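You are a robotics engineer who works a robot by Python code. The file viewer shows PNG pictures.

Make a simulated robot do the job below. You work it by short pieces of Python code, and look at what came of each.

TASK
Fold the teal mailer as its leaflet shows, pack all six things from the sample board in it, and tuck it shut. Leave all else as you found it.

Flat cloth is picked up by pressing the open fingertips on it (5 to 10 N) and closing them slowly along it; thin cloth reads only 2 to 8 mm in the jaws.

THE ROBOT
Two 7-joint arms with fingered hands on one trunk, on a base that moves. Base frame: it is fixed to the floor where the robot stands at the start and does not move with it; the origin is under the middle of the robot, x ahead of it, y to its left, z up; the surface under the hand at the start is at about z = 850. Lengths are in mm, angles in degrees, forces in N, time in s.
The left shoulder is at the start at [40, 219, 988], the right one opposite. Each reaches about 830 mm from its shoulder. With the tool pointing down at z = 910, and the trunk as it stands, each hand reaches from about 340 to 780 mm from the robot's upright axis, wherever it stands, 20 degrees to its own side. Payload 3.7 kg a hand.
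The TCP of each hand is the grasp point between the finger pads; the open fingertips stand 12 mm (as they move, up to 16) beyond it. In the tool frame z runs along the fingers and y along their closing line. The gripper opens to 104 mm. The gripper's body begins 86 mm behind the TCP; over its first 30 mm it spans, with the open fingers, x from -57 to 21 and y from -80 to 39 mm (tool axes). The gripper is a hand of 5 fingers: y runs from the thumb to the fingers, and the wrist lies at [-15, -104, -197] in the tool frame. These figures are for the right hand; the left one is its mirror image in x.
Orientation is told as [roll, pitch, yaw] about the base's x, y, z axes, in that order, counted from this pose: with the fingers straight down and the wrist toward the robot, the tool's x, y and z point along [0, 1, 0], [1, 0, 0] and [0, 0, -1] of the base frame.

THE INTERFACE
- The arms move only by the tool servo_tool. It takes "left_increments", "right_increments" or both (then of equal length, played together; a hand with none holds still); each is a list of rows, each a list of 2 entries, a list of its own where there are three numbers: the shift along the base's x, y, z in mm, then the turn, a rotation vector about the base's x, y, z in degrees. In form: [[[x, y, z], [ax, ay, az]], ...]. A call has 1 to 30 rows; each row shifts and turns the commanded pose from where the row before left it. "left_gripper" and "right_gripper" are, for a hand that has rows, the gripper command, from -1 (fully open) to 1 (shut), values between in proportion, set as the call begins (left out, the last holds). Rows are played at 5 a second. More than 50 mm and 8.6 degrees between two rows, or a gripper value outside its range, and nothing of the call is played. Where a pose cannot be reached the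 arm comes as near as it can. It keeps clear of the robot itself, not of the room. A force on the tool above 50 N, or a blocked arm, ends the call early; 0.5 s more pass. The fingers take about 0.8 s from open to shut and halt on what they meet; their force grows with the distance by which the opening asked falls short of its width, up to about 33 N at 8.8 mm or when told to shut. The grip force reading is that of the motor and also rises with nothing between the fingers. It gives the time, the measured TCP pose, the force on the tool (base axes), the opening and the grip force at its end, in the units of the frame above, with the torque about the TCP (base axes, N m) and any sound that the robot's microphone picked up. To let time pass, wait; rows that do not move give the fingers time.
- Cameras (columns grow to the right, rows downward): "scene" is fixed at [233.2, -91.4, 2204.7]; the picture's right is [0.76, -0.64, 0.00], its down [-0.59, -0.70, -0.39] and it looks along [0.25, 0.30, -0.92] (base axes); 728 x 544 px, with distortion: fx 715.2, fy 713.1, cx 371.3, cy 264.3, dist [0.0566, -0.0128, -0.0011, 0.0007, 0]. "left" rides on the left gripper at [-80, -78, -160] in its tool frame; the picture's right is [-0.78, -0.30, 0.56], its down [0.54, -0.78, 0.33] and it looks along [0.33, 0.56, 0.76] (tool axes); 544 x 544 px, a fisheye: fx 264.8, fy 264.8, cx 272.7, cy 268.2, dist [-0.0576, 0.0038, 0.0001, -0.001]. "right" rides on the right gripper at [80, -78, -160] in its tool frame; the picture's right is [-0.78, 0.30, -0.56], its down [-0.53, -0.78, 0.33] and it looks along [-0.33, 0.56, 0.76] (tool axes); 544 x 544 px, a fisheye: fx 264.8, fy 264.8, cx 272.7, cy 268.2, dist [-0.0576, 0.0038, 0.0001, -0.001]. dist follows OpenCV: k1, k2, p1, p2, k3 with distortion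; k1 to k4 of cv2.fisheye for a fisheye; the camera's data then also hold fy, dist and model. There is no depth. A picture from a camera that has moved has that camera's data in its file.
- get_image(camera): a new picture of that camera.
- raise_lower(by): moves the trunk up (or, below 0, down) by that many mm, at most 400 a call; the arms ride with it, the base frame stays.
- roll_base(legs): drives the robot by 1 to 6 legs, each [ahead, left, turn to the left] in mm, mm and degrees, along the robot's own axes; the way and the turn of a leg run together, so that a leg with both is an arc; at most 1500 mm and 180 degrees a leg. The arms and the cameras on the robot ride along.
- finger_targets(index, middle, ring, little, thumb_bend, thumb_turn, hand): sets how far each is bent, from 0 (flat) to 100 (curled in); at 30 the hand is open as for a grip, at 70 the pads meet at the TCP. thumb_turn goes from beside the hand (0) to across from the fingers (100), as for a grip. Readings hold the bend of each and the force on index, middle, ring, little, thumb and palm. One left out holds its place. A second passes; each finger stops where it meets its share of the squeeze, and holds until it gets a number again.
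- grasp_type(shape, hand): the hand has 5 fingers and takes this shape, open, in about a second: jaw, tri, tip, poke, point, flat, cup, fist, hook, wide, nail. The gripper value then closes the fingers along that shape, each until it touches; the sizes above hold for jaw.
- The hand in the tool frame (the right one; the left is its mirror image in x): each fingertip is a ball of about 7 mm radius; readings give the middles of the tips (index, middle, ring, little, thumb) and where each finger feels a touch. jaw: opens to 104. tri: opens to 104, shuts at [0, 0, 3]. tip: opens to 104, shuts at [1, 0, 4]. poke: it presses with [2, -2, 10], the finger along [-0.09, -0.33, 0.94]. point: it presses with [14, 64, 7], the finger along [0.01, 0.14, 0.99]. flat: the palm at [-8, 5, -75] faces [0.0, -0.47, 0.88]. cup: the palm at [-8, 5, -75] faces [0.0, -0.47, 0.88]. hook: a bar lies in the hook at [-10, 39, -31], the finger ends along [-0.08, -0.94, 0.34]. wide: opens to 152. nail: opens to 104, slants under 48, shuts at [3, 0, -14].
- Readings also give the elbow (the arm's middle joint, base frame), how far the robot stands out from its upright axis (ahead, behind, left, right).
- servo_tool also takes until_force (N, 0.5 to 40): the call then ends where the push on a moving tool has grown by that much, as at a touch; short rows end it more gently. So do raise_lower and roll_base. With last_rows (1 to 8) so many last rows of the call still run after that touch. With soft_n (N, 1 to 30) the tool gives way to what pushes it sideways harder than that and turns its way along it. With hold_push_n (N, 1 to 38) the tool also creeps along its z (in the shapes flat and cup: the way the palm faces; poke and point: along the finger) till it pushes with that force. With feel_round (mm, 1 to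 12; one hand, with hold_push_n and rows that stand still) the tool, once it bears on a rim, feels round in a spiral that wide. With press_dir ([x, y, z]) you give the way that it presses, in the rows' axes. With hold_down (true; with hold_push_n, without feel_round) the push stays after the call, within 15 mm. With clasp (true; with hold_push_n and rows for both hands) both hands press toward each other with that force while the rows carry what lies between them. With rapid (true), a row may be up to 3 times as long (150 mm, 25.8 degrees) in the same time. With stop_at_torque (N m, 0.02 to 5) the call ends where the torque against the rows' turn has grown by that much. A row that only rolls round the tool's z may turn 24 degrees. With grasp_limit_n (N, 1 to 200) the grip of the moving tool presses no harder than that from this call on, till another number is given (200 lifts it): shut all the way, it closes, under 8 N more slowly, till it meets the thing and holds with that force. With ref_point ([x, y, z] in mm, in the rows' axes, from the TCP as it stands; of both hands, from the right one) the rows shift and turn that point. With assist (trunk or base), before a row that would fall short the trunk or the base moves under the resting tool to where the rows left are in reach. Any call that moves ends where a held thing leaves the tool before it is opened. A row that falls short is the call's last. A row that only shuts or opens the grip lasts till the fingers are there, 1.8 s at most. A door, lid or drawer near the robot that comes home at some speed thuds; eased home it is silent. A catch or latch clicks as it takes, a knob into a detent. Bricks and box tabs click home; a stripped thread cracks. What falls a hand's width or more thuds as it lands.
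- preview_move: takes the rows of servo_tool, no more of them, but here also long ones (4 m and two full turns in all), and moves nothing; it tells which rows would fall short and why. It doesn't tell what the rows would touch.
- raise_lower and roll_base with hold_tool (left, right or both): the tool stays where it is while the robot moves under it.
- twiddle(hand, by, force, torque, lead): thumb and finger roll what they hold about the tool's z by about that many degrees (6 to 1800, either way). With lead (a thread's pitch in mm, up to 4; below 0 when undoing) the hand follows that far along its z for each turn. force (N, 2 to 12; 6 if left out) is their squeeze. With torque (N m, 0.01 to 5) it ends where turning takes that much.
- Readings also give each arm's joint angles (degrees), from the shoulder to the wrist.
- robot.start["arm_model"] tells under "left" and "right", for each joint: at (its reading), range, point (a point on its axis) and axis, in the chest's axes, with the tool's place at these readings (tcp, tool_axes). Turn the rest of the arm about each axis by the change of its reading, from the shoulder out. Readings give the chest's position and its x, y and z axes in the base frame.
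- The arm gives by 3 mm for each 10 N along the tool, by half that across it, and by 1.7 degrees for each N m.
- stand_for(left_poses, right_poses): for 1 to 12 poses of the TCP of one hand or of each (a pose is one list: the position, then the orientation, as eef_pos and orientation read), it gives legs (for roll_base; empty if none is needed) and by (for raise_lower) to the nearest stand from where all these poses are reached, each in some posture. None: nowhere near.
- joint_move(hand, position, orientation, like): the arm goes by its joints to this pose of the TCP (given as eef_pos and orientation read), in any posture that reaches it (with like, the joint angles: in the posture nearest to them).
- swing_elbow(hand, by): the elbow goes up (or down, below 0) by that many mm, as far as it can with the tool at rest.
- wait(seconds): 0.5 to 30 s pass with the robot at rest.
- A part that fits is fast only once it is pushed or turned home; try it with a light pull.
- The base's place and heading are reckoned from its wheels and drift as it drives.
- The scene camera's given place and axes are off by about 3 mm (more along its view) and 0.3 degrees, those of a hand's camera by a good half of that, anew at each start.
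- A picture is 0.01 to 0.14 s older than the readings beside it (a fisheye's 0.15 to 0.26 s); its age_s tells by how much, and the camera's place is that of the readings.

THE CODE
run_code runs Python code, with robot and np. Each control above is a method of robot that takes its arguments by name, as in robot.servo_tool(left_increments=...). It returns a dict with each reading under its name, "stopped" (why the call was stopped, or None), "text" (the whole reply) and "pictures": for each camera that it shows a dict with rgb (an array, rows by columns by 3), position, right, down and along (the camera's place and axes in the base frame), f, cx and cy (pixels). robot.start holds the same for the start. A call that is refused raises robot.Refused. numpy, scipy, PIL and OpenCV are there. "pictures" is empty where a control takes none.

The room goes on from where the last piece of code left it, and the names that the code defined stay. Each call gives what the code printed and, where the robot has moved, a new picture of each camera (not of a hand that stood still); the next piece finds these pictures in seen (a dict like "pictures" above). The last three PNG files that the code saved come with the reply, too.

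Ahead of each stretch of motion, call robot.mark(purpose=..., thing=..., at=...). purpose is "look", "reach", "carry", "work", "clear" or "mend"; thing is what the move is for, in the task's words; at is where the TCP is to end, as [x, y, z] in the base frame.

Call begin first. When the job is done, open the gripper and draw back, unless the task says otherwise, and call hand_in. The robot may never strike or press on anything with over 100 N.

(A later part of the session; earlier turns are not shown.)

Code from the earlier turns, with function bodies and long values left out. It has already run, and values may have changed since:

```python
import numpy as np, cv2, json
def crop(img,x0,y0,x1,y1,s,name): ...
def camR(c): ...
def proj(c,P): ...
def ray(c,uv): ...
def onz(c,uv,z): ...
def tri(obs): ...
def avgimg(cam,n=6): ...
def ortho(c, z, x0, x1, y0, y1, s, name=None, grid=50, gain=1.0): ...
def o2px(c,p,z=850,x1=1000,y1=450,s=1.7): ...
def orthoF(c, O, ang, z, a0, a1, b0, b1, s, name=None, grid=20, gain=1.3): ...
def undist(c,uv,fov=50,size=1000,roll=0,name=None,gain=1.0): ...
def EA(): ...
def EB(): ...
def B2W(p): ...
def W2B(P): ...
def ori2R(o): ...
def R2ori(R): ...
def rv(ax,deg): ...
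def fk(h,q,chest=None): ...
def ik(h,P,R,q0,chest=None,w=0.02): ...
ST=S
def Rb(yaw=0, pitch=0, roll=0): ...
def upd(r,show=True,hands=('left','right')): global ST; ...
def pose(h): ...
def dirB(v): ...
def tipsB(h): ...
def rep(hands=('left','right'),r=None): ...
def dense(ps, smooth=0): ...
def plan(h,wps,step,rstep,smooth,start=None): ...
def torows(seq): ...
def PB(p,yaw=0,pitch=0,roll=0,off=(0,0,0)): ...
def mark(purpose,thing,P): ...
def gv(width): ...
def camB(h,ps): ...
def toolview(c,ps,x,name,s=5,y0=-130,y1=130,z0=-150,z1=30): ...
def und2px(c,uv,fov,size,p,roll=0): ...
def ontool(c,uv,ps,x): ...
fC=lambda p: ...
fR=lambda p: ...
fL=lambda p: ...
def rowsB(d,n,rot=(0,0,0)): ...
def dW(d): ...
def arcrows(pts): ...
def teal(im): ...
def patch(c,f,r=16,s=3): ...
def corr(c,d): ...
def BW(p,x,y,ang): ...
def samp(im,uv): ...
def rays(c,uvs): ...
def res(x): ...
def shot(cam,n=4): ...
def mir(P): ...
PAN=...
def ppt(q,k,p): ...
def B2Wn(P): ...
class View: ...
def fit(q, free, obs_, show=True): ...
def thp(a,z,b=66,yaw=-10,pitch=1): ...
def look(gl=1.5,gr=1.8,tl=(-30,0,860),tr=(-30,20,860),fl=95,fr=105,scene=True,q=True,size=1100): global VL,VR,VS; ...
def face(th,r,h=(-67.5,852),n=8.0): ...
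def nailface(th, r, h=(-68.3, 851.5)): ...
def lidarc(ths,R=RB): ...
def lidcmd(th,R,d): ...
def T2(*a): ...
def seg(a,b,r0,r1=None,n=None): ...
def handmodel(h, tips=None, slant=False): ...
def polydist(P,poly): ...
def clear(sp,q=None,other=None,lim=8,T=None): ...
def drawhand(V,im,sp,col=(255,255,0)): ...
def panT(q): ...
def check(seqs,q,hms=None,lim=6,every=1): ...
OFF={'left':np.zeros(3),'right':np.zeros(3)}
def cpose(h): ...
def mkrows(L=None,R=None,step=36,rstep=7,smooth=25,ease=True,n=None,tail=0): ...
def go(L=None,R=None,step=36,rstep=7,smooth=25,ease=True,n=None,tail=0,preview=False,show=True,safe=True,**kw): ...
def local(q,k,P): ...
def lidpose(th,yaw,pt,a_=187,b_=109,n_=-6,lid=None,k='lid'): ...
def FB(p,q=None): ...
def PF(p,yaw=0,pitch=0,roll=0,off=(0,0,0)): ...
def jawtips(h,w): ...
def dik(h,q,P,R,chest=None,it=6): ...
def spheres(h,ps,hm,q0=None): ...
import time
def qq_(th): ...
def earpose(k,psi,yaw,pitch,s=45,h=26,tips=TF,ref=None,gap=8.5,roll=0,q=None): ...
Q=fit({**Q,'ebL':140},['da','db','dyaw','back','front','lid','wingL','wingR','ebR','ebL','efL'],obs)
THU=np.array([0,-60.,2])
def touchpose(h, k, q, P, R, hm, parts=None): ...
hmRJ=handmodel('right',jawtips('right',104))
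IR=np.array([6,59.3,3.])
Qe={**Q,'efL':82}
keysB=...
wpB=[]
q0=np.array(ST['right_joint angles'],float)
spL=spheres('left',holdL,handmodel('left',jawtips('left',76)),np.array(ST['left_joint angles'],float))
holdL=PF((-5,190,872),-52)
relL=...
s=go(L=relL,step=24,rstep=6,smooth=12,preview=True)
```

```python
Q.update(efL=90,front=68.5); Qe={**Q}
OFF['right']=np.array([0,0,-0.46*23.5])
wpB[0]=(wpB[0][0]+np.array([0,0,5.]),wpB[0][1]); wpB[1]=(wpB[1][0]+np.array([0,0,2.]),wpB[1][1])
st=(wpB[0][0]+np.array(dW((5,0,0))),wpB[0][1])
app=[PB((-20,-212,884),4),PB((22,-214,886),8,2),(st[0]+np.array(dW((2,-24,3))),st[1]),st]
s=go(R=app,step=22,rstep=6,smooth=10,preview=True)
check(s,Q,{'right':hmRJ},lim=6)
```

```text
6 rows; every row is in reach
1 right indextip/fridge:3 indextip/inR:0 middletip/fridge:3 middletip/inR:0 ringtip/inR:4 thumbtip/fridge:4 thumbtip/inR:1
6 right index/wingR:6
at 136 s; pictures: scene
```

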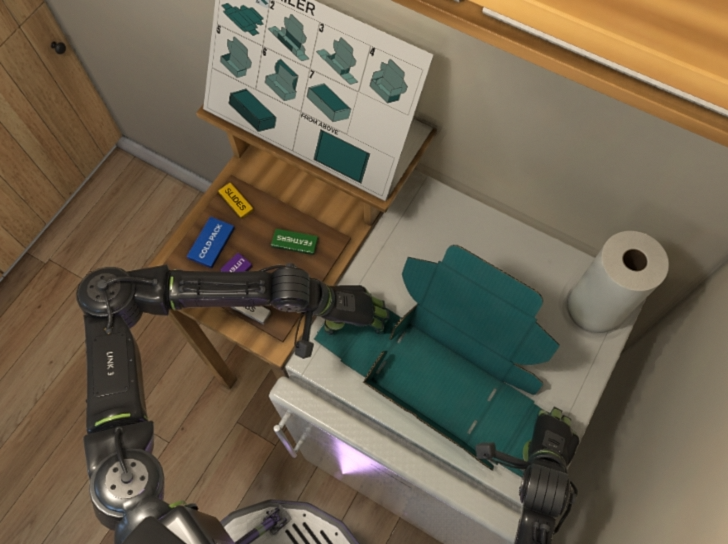

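```python
mark('reach','back right ear of the mailer',st)
r=go(R=app,step=20,rstep=6,smooth=10,right_gripper=-1,tail=1)
print(W2B(st[0]),ST['right_fingertips'],local(Q,'ebR',tipsB('right')[0]))
time.sleep(0.2)
look(tl=(20,-60,880),tr=(60,-130,890),fl=60,fr=80,q=True,scene=False)
```

```text
t 138.5 stopped: None
   | left_touch: [[-9.8, 46.1, 10.2], [8.2, 42.6, 11.0], -, -, [-4.3, -53.4, 10.3]]
   | right joints allow a turn about the tool's z of: [90.0, -40.0]
  right tcpB [  33.3 -182.1  868. ] rpyB [ 0.1  4.9 10. ] F [0.3 0.8 0.5] w 95.2 ff [0.4, 0.1, 0.1, 0.1, 0.1, 0.0] elbowB [-327.2 -250.9  983.3]
[  37.4 -180.4  874.2] [[6.3, 58.6, 2.2], [-12.0, 59.2, 3.8], [-26.5, 60.0, 0.5], [-42.8, 57.2, -20.0], [0.4, -60.0, 1.4]] [  92.  -159.1  -24.3]
at 140 s; pictures: scene, right, a.png, b.png
```

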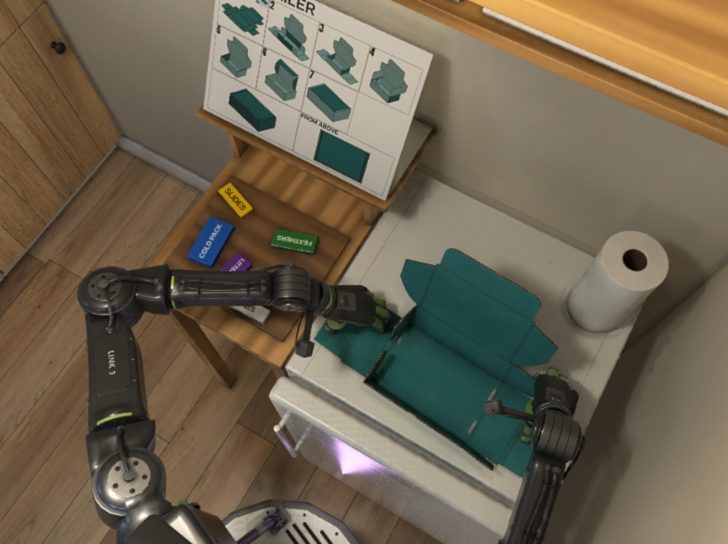

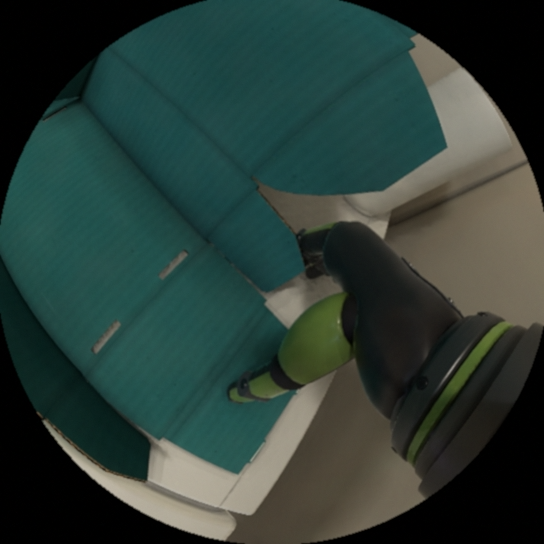

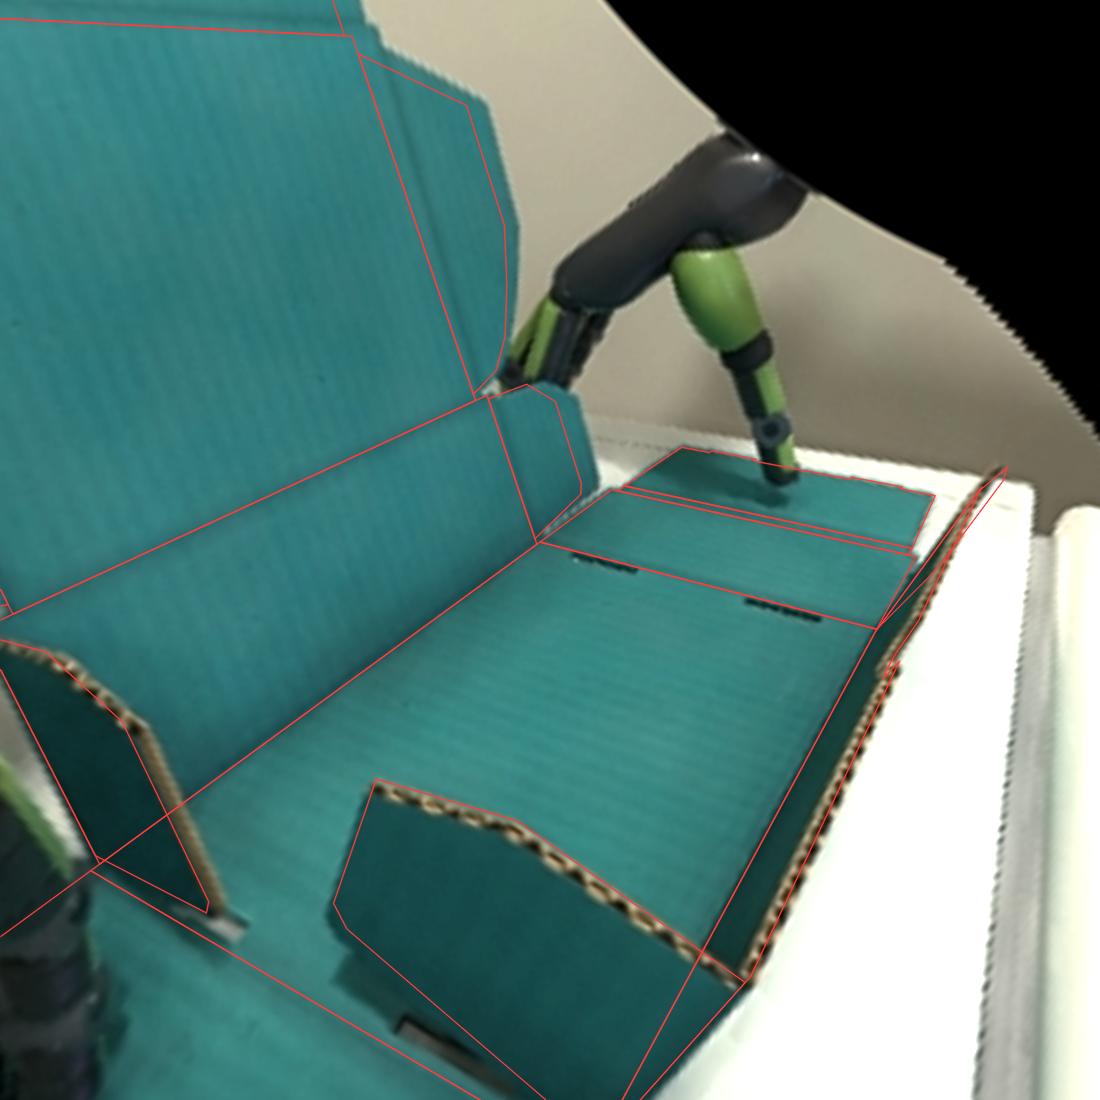

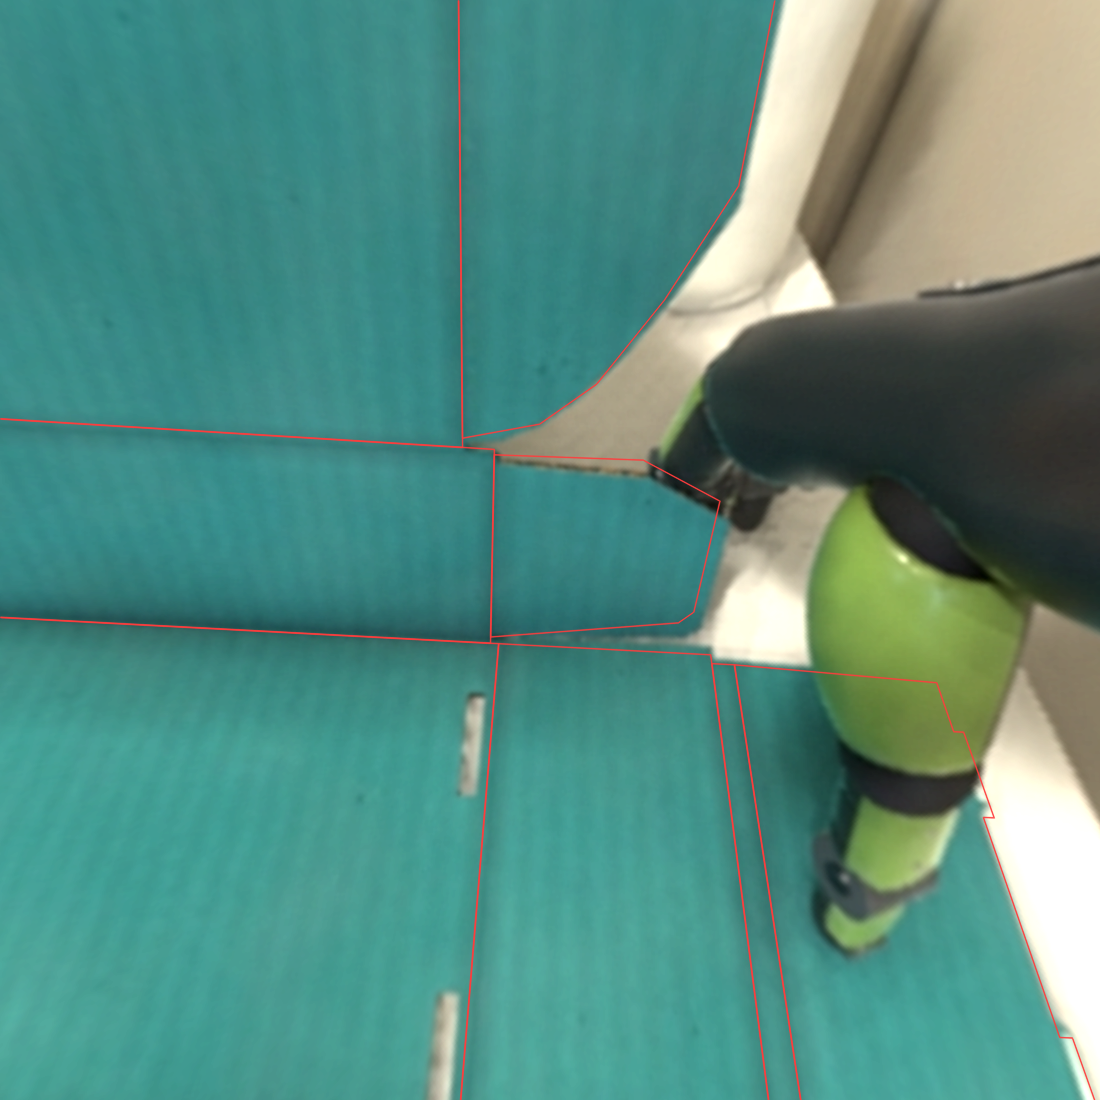

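```python
s=go(R=wpB[1:],step=14,rstep=5,smooth=8,preview=True)
mark('work','back right ear of the mailer',wpB[-1])
r=go(R=wpB[1:],step=14,rstep=5,smooth=8,tail=3,safe=False)
time.sleep(0.3)
look(tl=(20,-60,880),tr=(30,-80,890),fl=60,fr=80,q=False)
```

```text
16 rows; every row is in reach
t 146.8 stopped: None
   | left_mean force: [-1.61, 0.77, 17.65]
   | left_touch: [[-9.6, 45.5, 12.1], [7.5, 43.5, 12.2], -, -, [-3.9, -52.5, 9.8]]
   | right_mean force: [-0.8, -0.37, 0.3]
   | right_touch: [-, [-10.7, 73.0, -10.3], -, -, -]
   | right joints allow a turn about the tool's z of: [80.0, -70.0]
  right tcpB [-21.4 -95.  882.1] rpyB [ 0.1  2.7 19.9] F [-1.  -0.3 -0.5] w 96.7 ff [0.0, 0.8, 0.0, 0.0, 0.1, 0.1] elbowB [-346.  -243.8  952.2]
at 151 s; pictures: scene, right, left, a.png, b.png, c.png
```

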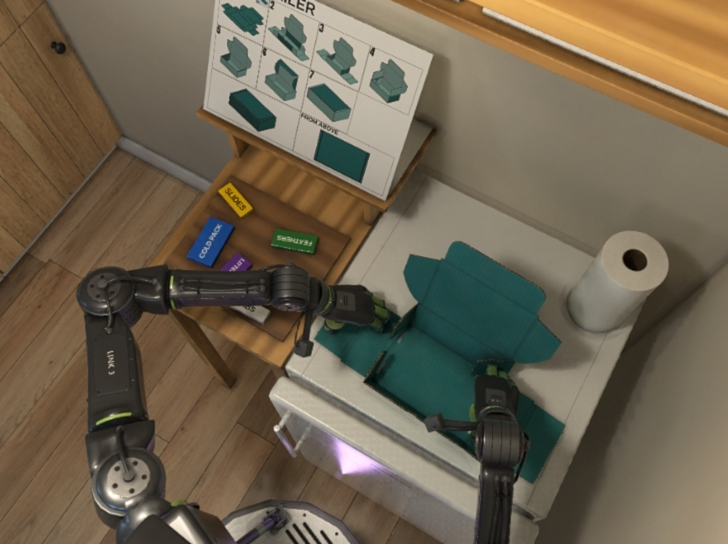

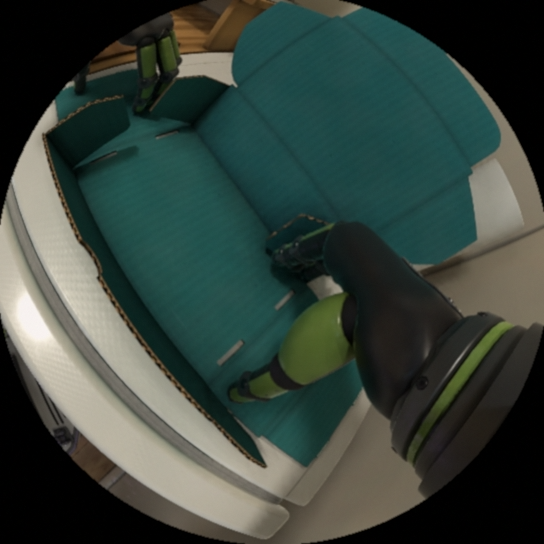

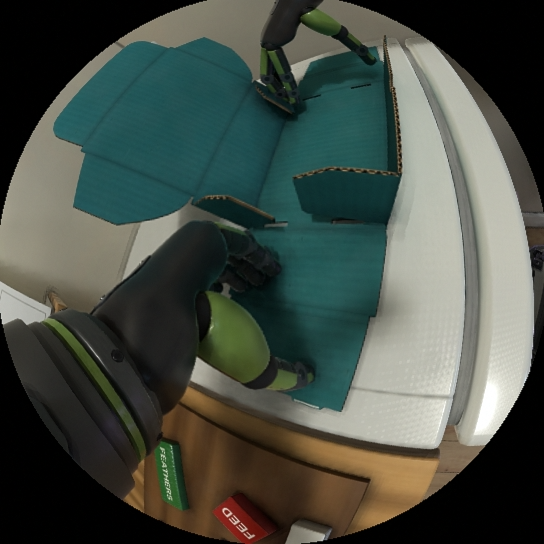

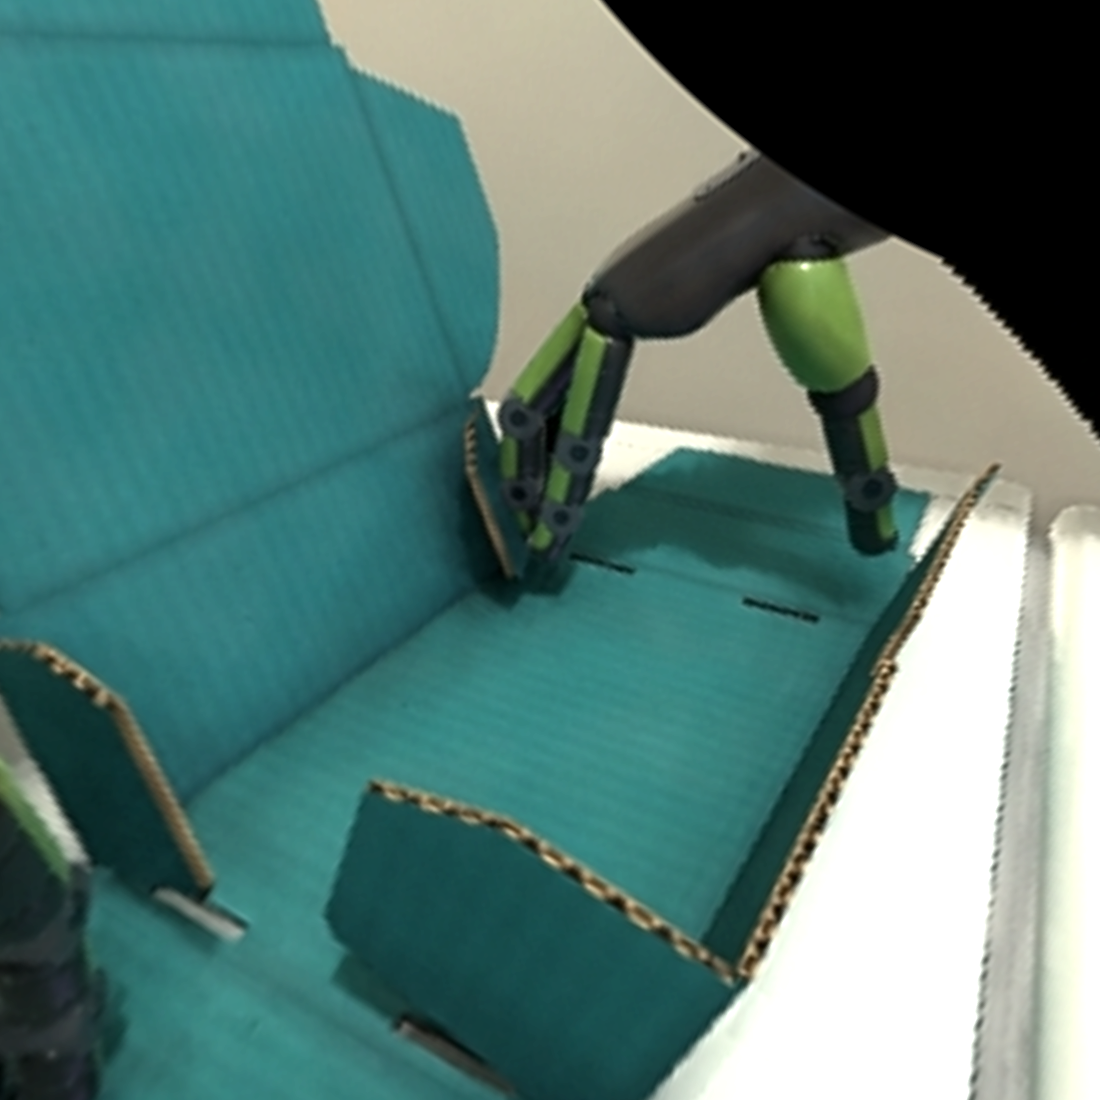

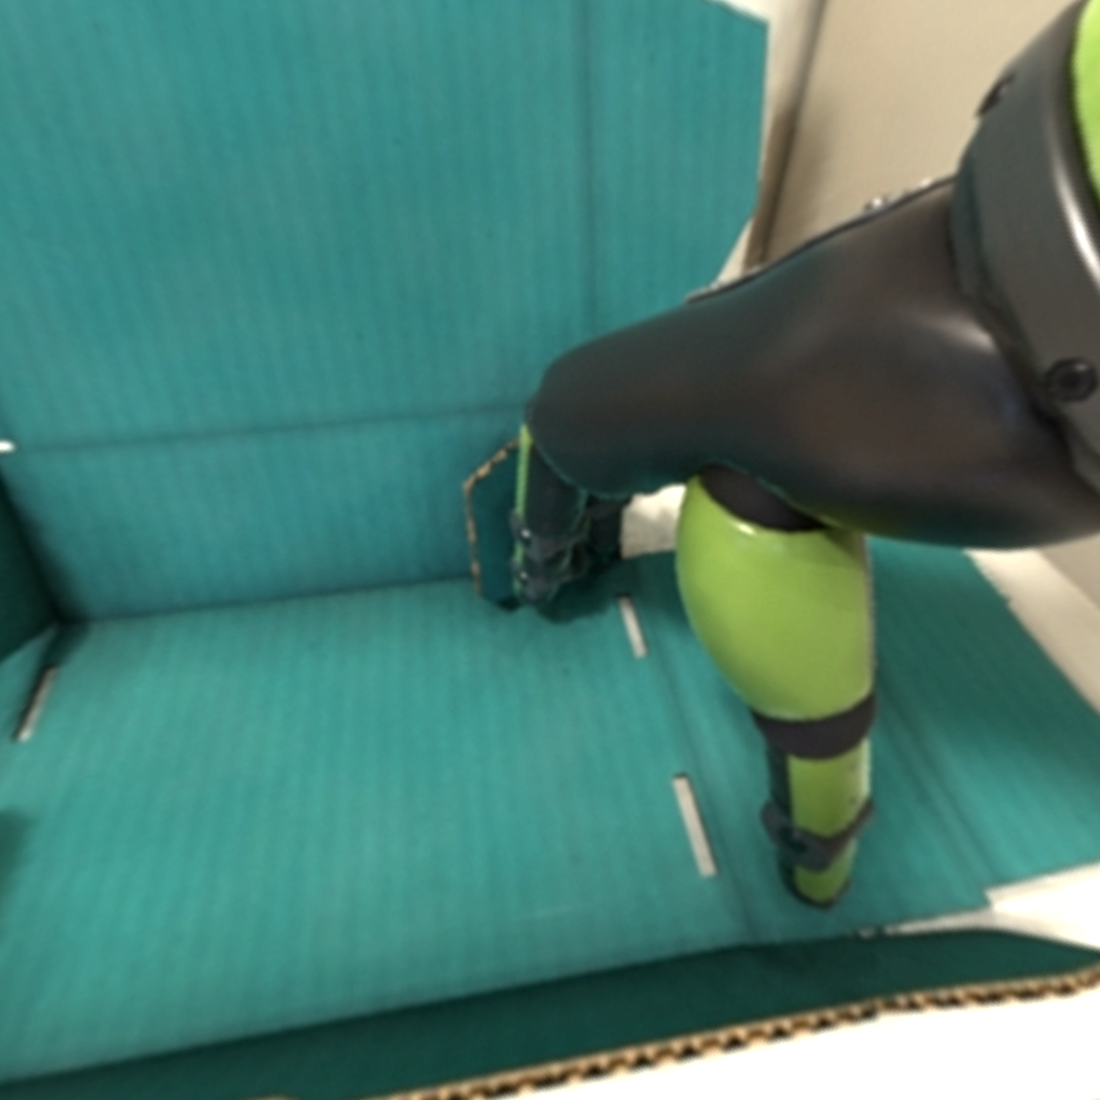

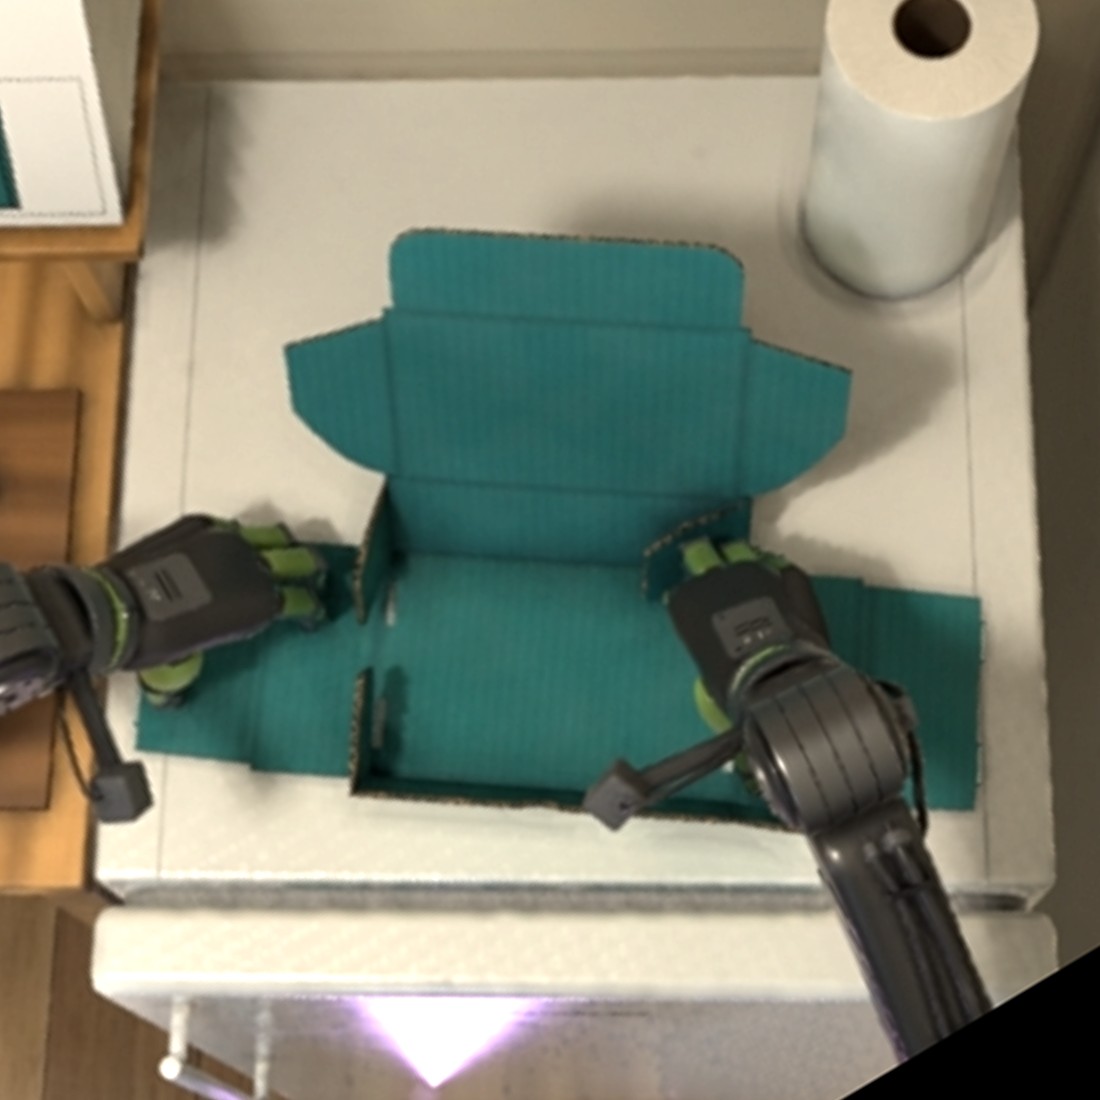

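```python
Q.update(back=67,ebR=86,efR=-8); Qe={**Q}
relR=[]
for p,y,pt,s_,h_,g in [(128,36,2,51,20,2),(100,46,-2,51,30,3),(80,48,-10,52,50,6)]:
    qq={**Qe,'ebR':p}
    w=earpose('ebR',p,y,pt,s=s_,h=h_,tips=IR[None],ref=IR,q=Qe); w=touchpose('right','ebR',qq,*w,hmRJ,['index','indextip','middle','middletip','ring','ringtip'])
    relR.append((w[0]-g*np.array(dW(panT(qq)['ebR'][0][:,2])),w[1]))
keysF=[(-24,46,-28),(10,48,-27),(40,54,-26),(70,62,-25),(100,72,-25),(125,81,-25),(153,88,-25)]
wpF=[earpose('efR',p,y,pt,s=49,h=29,tips=THU[None],ref=THU,q=Qe) for p,y,pt in keysF]
via=[PF((-75,-200,905),47,-20,off=THU),PF((-106,-183,890),46,-28,off=THU)]
spL=spheres('left',pose('left'),handmodel('left'),np.array(ST['left_joint angles'],float))
q0=np.array(ST['right_joint angles'],float)
for w in relR+via+wpF:
    print(W2B(w[0]),W2B(w[0]+w[1]@THU).round(),clear(spheres('right',w,hmRJ,q0),Qe,spL,lim=9),q0.round(),W2B(fk('right',q0)[2][3]).round())
s=go(R=relR+via+wpF[:1],step=20,rstep=6,smooth=10,preview=True)
check(s,Qe,{'right':hmRJ},lim=6)
```

```text
[ -28.  -124.9  893.3] [ -79. -157.  893.] middle/ebR:3 middletip/ebR:3 ring/ebR:-9 ringtip/ebR:-7 little/ebR:8 littletip/ebR:6 [ 57.  13. -38.  81.  51. -85. -10.] [-353. -266.  961.]
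[ -24.4 -160.2  900.6] [ -69. -200.  897.] index/ebR:-9 indextip/ebR:-8 middle/ebR:0 middletip/ebR:4 [ 58.  16. -34.  75.  61. -84. -27.] [-360. -284.  969.]
[ -12.3 -180.9  909.2] [ -55. -222.  897.]  [ 56.  18. -29.  72.  67. -79. -36.] [-368. -292.  965.]
[ -56.9 -161.4  927.4] [ -98. -199.  905.] forearm/rwall:20 upper/rwall:14 [ 45.  23. -23.  92.  70. -75. -30.] [-418. -306.  924.]
[ -88.7 -145.4  919.9] [-127. -180.  890.] forearm/rwall:24 upper/rwall:18 [ 34.  25. -19. 103.  72. -68. -29.] [-464. -302.  889.]
[ -85.4 -107.8  898.3] [-124. -143.  868.] thumb/efR:8 [ 32.  22. -23. 104.  66. -65. -27.] [-463. -283.  876.]
[ -61.1 -116.4  907.6] [ -99. -153.  879.] thumb/efR:-3 thumbtip/efR:-2 [ 38.  20. -23.  97.  69. -67. -31.] [-436. -284.  892.]
[ -41.2 -107.1  915.7] [ -75. -148.  888.]  [ 44.  17. -25.  88.  74. -70. -38.] [-405. -279.  912.]
[-28.8 -85.4 921.5] [ -57. -131.  894.]  [ 50.  14. -28.  79.  79. -74. -45.] [-376. -267.  932.]
[-29.2 -56.7 923.9] [ -49. -106.  897.]  [ 54.   9. -30.  71.  84. -79. -53.] [-353. -250.  948.]
[-40.1 -32.9 922.1] [-52. -85. 895.]  [ 56.   6. -31.  66.  88. -84. -60.] [-340. -237.  957.]
[-59.4 -12.2 916.6] [-65. -65. 889.]  [ 56.   5. -33.  66.  90. -88. -63.] [-338. -228.  954.]
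13 rows; every row is in reach
1 right ring/ebR:-2 ringtip/ebR:1 little/ebR:-4 littletip/ebR:-5
2 right ring/ebR:-9 ringtip/ebR:-6 little/ebR:4 littletip/ebR:2
3 right middle/ebR:-2 middletip/ebR:-2 ring/ebR:-4 ringtip/ebR:-2
4 right index/ebR:-2 indextip/ebR:-1 middle/ebR:-8 middletip/ebR:-4
5 right index/ebR:-4 indextip/ebR:-2
8 right upper/rwall:18
9 right upper/rwall:17
11 right thumbtip/efR:6
at 153 s; pictures: scene
```

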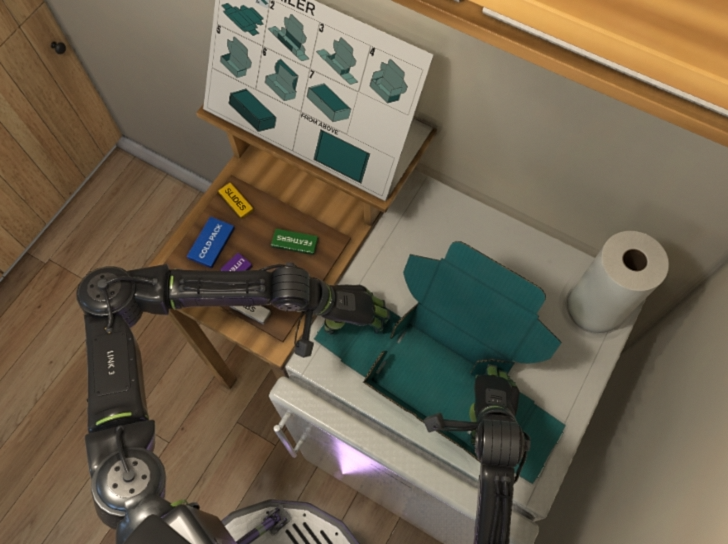

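```python
relR=[]
for p,y,pt,s_,h_,g in [(130,34,1,51,24,2),(106,40,-4,51,45,3)]:
    qq={**Qe,'ebR':p}
    w=earpose('ebR',p,y,pt,s=s_,h=h_,tips=IR[None],ref=IR,q=Qe); w=touchpose('right','ebR',qq,*w,hmRJ,['index','indextip','middle','middletip','ring','ringtip'])
    relR.append((w[0]-g*np.array(dW(panT(qq)['ebR'][0][:,2])),w[1]))
keysF=[(-24,34,-29),(10,40,-28),(40,50,-27),(70,60,-25),(100,71,-25),(125,80,-25),(153,86,-25)]
wpF=[earpose('efR',p,y,pt,s=49,h=30,tips=THU[None],ref=THU,q=Qe) for p,y,pt in keysF]
via=[PF((-72,-176,930),38,-14,off=THU),PF((-108,-164,926),35,-24,off=THU),PF((-119,-152,895),34,-28,off=THU)]
q0=np.array(ST['right_joint angles'],float)
for w in relR+via+wpF:
    print(W2B(w[0]),W2B(w[0]+w[1]@THU).round(),clear(spheres('right',w,hmRJ,q0),Qe,spL,lim=9),q0.round(),W2B(fk('right',q0)[2][3]).round())
s=go(R=relR+via+wpF[:1],step=20,rstep=6,smooth=10,preview=True)
check(s,Qe,{'right':hmRJ},lim=6)
```

```text
[ -26.5 -121.5  895.5] [ -79. -151.  895.] middle/ebR:5 middletip/ebR:4 ring/ebR:-10 ringtip/ebR:-8 little/ebR:7 littletip/ebR:5 [ 56.  12. -38.  82.  50. -85.  -8.] [-354. -265.  959.]
[ -22.1 -148.7  912.2] [ -70. -184.  906.] index/ebR:-2 indextip/ebR:-2 middle/ebR:-3 middletip/ebR:-2 [ 56.  16. -34.  80.  57. -82. -18.] [-362. -282.  963.]
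[ -45.1 -143.3  946.5] [ -93. -176.  930.] upper/rwall:23 [ 51.  20. -28.  95.  58. -79. -13.] [-391. -297.  941.]
[ -81.7 -133.3  952.2] [-128. -161.  926.] forearm/rwall:23 upper/rwall:17 [ 39.  24. -23. 110.  56. -72.  -8.] [-441. -303.  903.]
[ -93.1 -122.3  924.9] [-138. -148.  895.] upper/rwall:27 [ 31.  24. -23. 114.  53. -65.  -9.] [-474. -293.  877.]
[ -79.9 -116.9  900.1] [-124. -143.  869.]  [ 29.  23. -24. 111.  52. -60. -13.] [-477. -283.  869.]
[ -57.1 -122.3  909.4] [ -99. -153.  879.] thumb/efR:-4 thumbtip/efR:-2 [ 36.  23. -26. 102.  62. -61. -21.] [-449. -292.  890.]
[ -39.2 -110.   917.6] [ -76. -148.  889.]  [ 44.  20. -28.  91.  73. -65. -33.] [-414. -291.  914.]
[-27.6 -86.4 922.4] [ -58. -131.  895.]  [ 50.  16. -31.  80.  80. -70. -42.] [-380. -278.  937.]
[-28.7 -57.1 924.8] [ -50. -106.  898.]  [ 55.  12. -33.  72.  87. -76. -52.] [-356. -260.  952.]
[-39.6 -33.1 923.1] [-53. -85. 896.]  [ 57.   8. -34.  67.  90. -81. -58.] [-343. -246.  960.]
[-57.9 -12.4 917.5] [-65. -65. 890.]  [ 56.   7. -36.  68.  92. -84. -61.] [-341. -238.  956.]
11 rows; every row is in reach
1 right ring/ebR:-3 ringtip/ebR:1 little/ebR:-3 littletip/ebR:-5
2 right ring/ebR:-10 ringtip/ebR:-8 little/ebR:6 littletip/ebR:4
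3 right middle/ebR:-4 middletip/ebR:-5 ring/ebR:0 ringtip/ebR:1
4 right index/ebR:3 indextip/ebR:0 middle/ebR:-1 middletip/ebR:-4
at 155 s; pictures: scene
```

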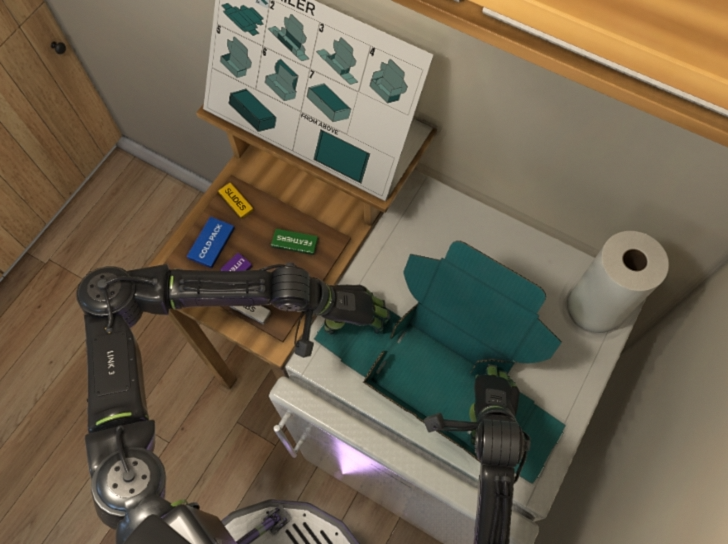

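```python
mark('reach','front right ear of the mailer',wpF[0])
r=go(R=relR+via[:1],step=20,rstep=6,smooth=10)
e=W2B(ST['right_elbow'])
if e[1]>-302:
    r=go(R=via[1:]+wpF[:1],step=20,rstep=6,smooth=10,tail=1)
time.sleep(0.2)
look(tl=(-20,-60,880),tr=(-50,-120,890),fl=60,fr=90,q=True,scene=True)
```

```text
t 157.3 stopped: None
   | left_touch: [[-10.7, 47.6, 12.1], [8.0, 44.3, 12.3], -, -, [-3.5, -51.6, 9.7]]
   | right joints allow a turn about the tool's z of: [90.0, -140.0]
  right tcpB [ -45.5 -146.1  945.5] rpyB [ -0.3 -13.9  34. ] F [0.5 0.6 0.7] w 96.1 ff [0.0, 0.0, 0.1, 0.1, 0.0, 0.0] elbowB [-391.5 -298.8  940.7]
t 159.8 stopped: None
   | left_touch: [[-9.8, 47.3, 12.1], [8.3, 44.8, 11.2], -, -, [-4.5, -52.4, 10.5]]
   | right joints allow a turn about the tool's z of: [70.0, -190.0]
  right tcpB [ -76.6 -114.8  900.9] rpyB [  0.2 -28.7  30.1] F [ 0.  -0.2  0.5] w 96.1 ff [0.1, 0.0, 0.1, 0.1, 0.0, 0.1] elbowB [-472.2 -281.9  869.1]
at 164 s; pictures: scene, right, a.png, b.png, c.png
```

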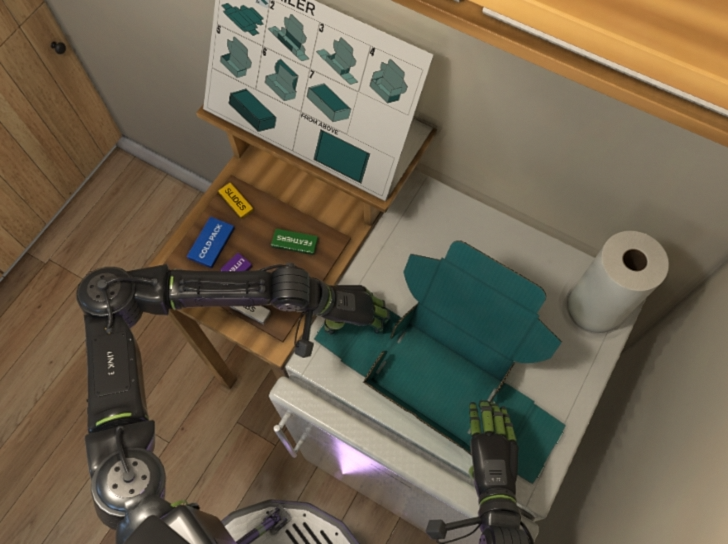

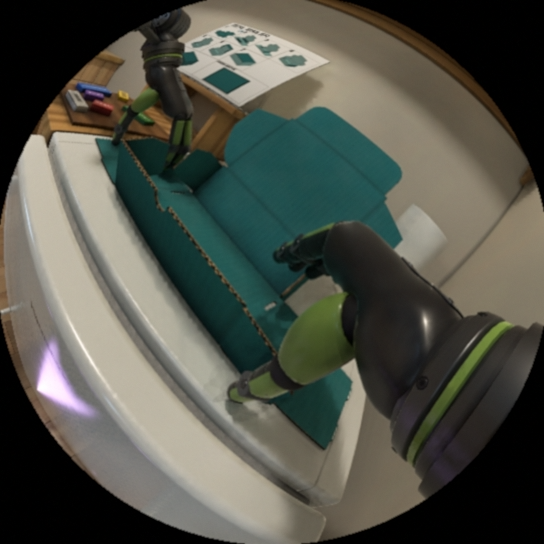

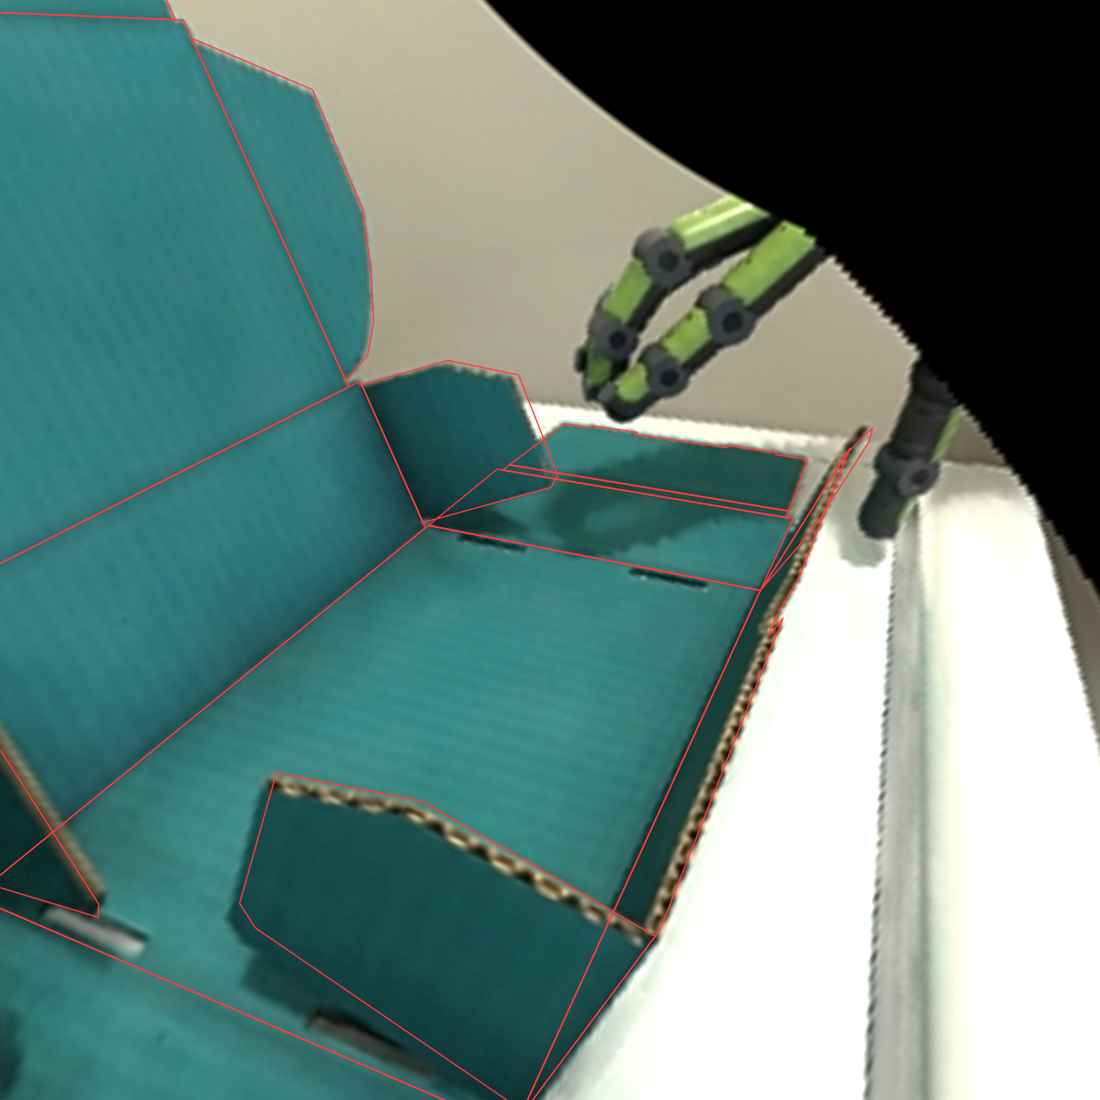

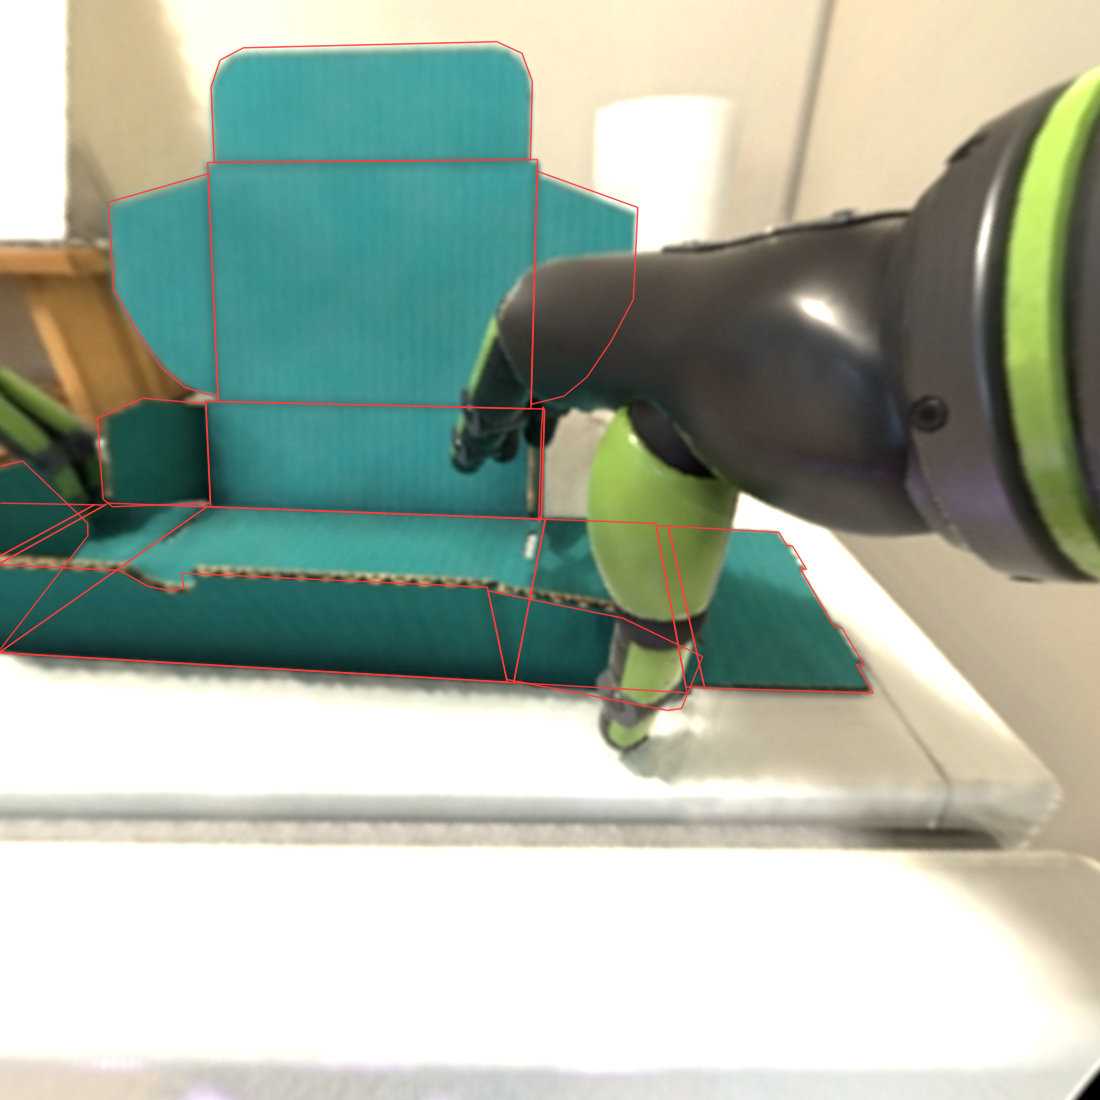

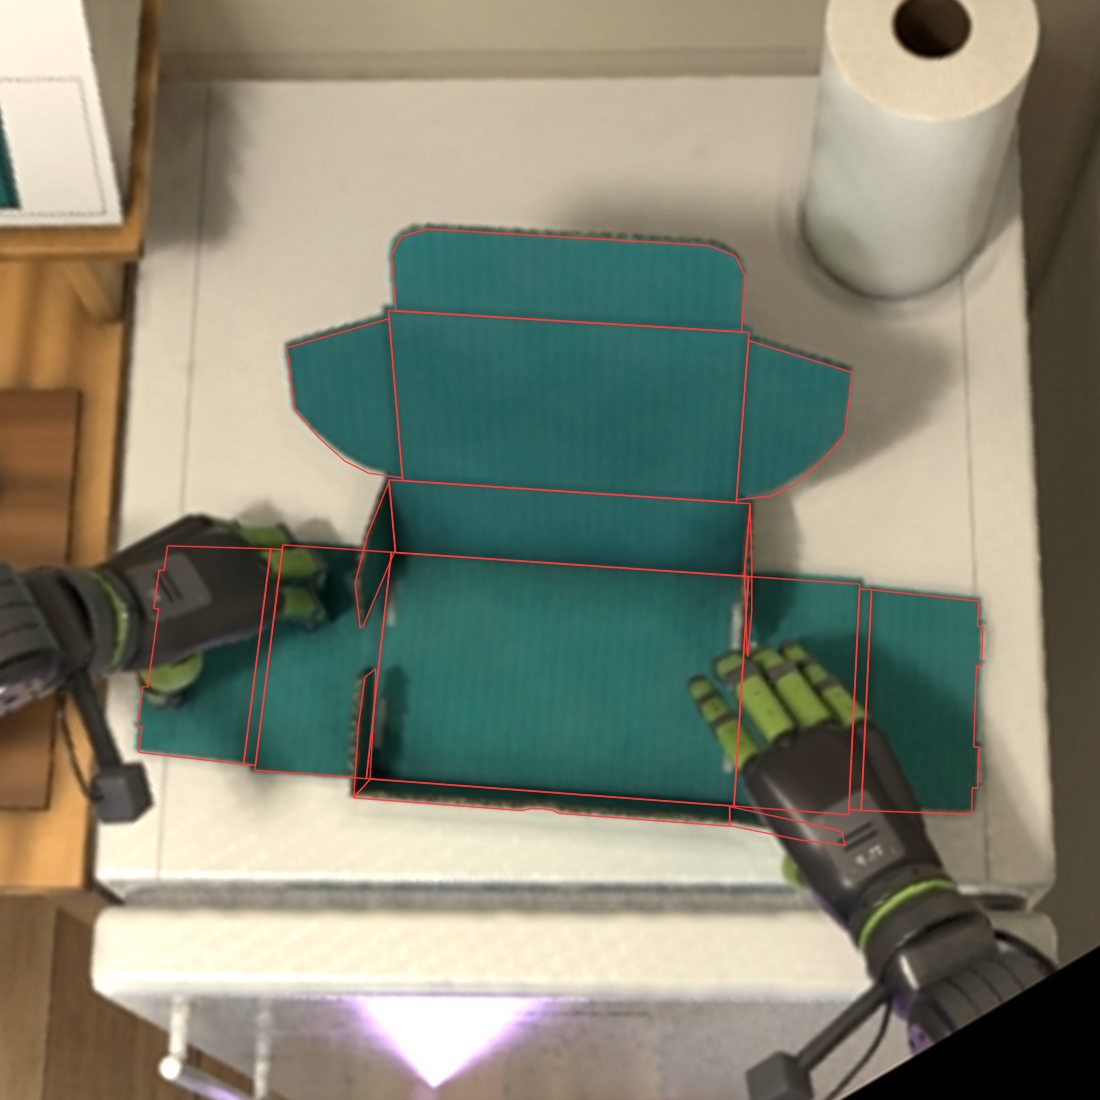

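```python
Q['ebR']=88
mark('work','front right ear of the mailer',wpF[-1])
r=go(R=wpF[1:],step=15,rstep=5,smooth=8,tail=3)
time.sleep(0.3)
look(tl=(-20,-60,880),tr=(-30,-60,880),fl=60,fr=80,q=False,scene=True)
```

```text
t 167.5 stopped: None
   | left_mean force: [-1.46, 0.62, 18.06]
   | left_touch: [[-9.6, 47.2, 12.5], [8.8, 43.6, 12.4], -, -, [-4.1, -51.8, 10.0]]
   | right_mean force: [0.79, 0.04, 0.3]
   | right_touch: [-, -, -, -, [6.4, -55.7, 4.1]]
   | right joints allow a turn about the tool's z of: [240.0, -60.0]
  right tcpB [-59.3 -12.6 915.4] rpyB [  0.1 -25.3  81.9] F [ 0.8  0.1 -0.3] w 91.6 ff [0.1, 0.0, 0.0, 0.0, 0.5, 0.1] elbowB [-342.7 -236.   949.6]
at 172 s; pictures: scene, right, a.png, b.png, c.png
```

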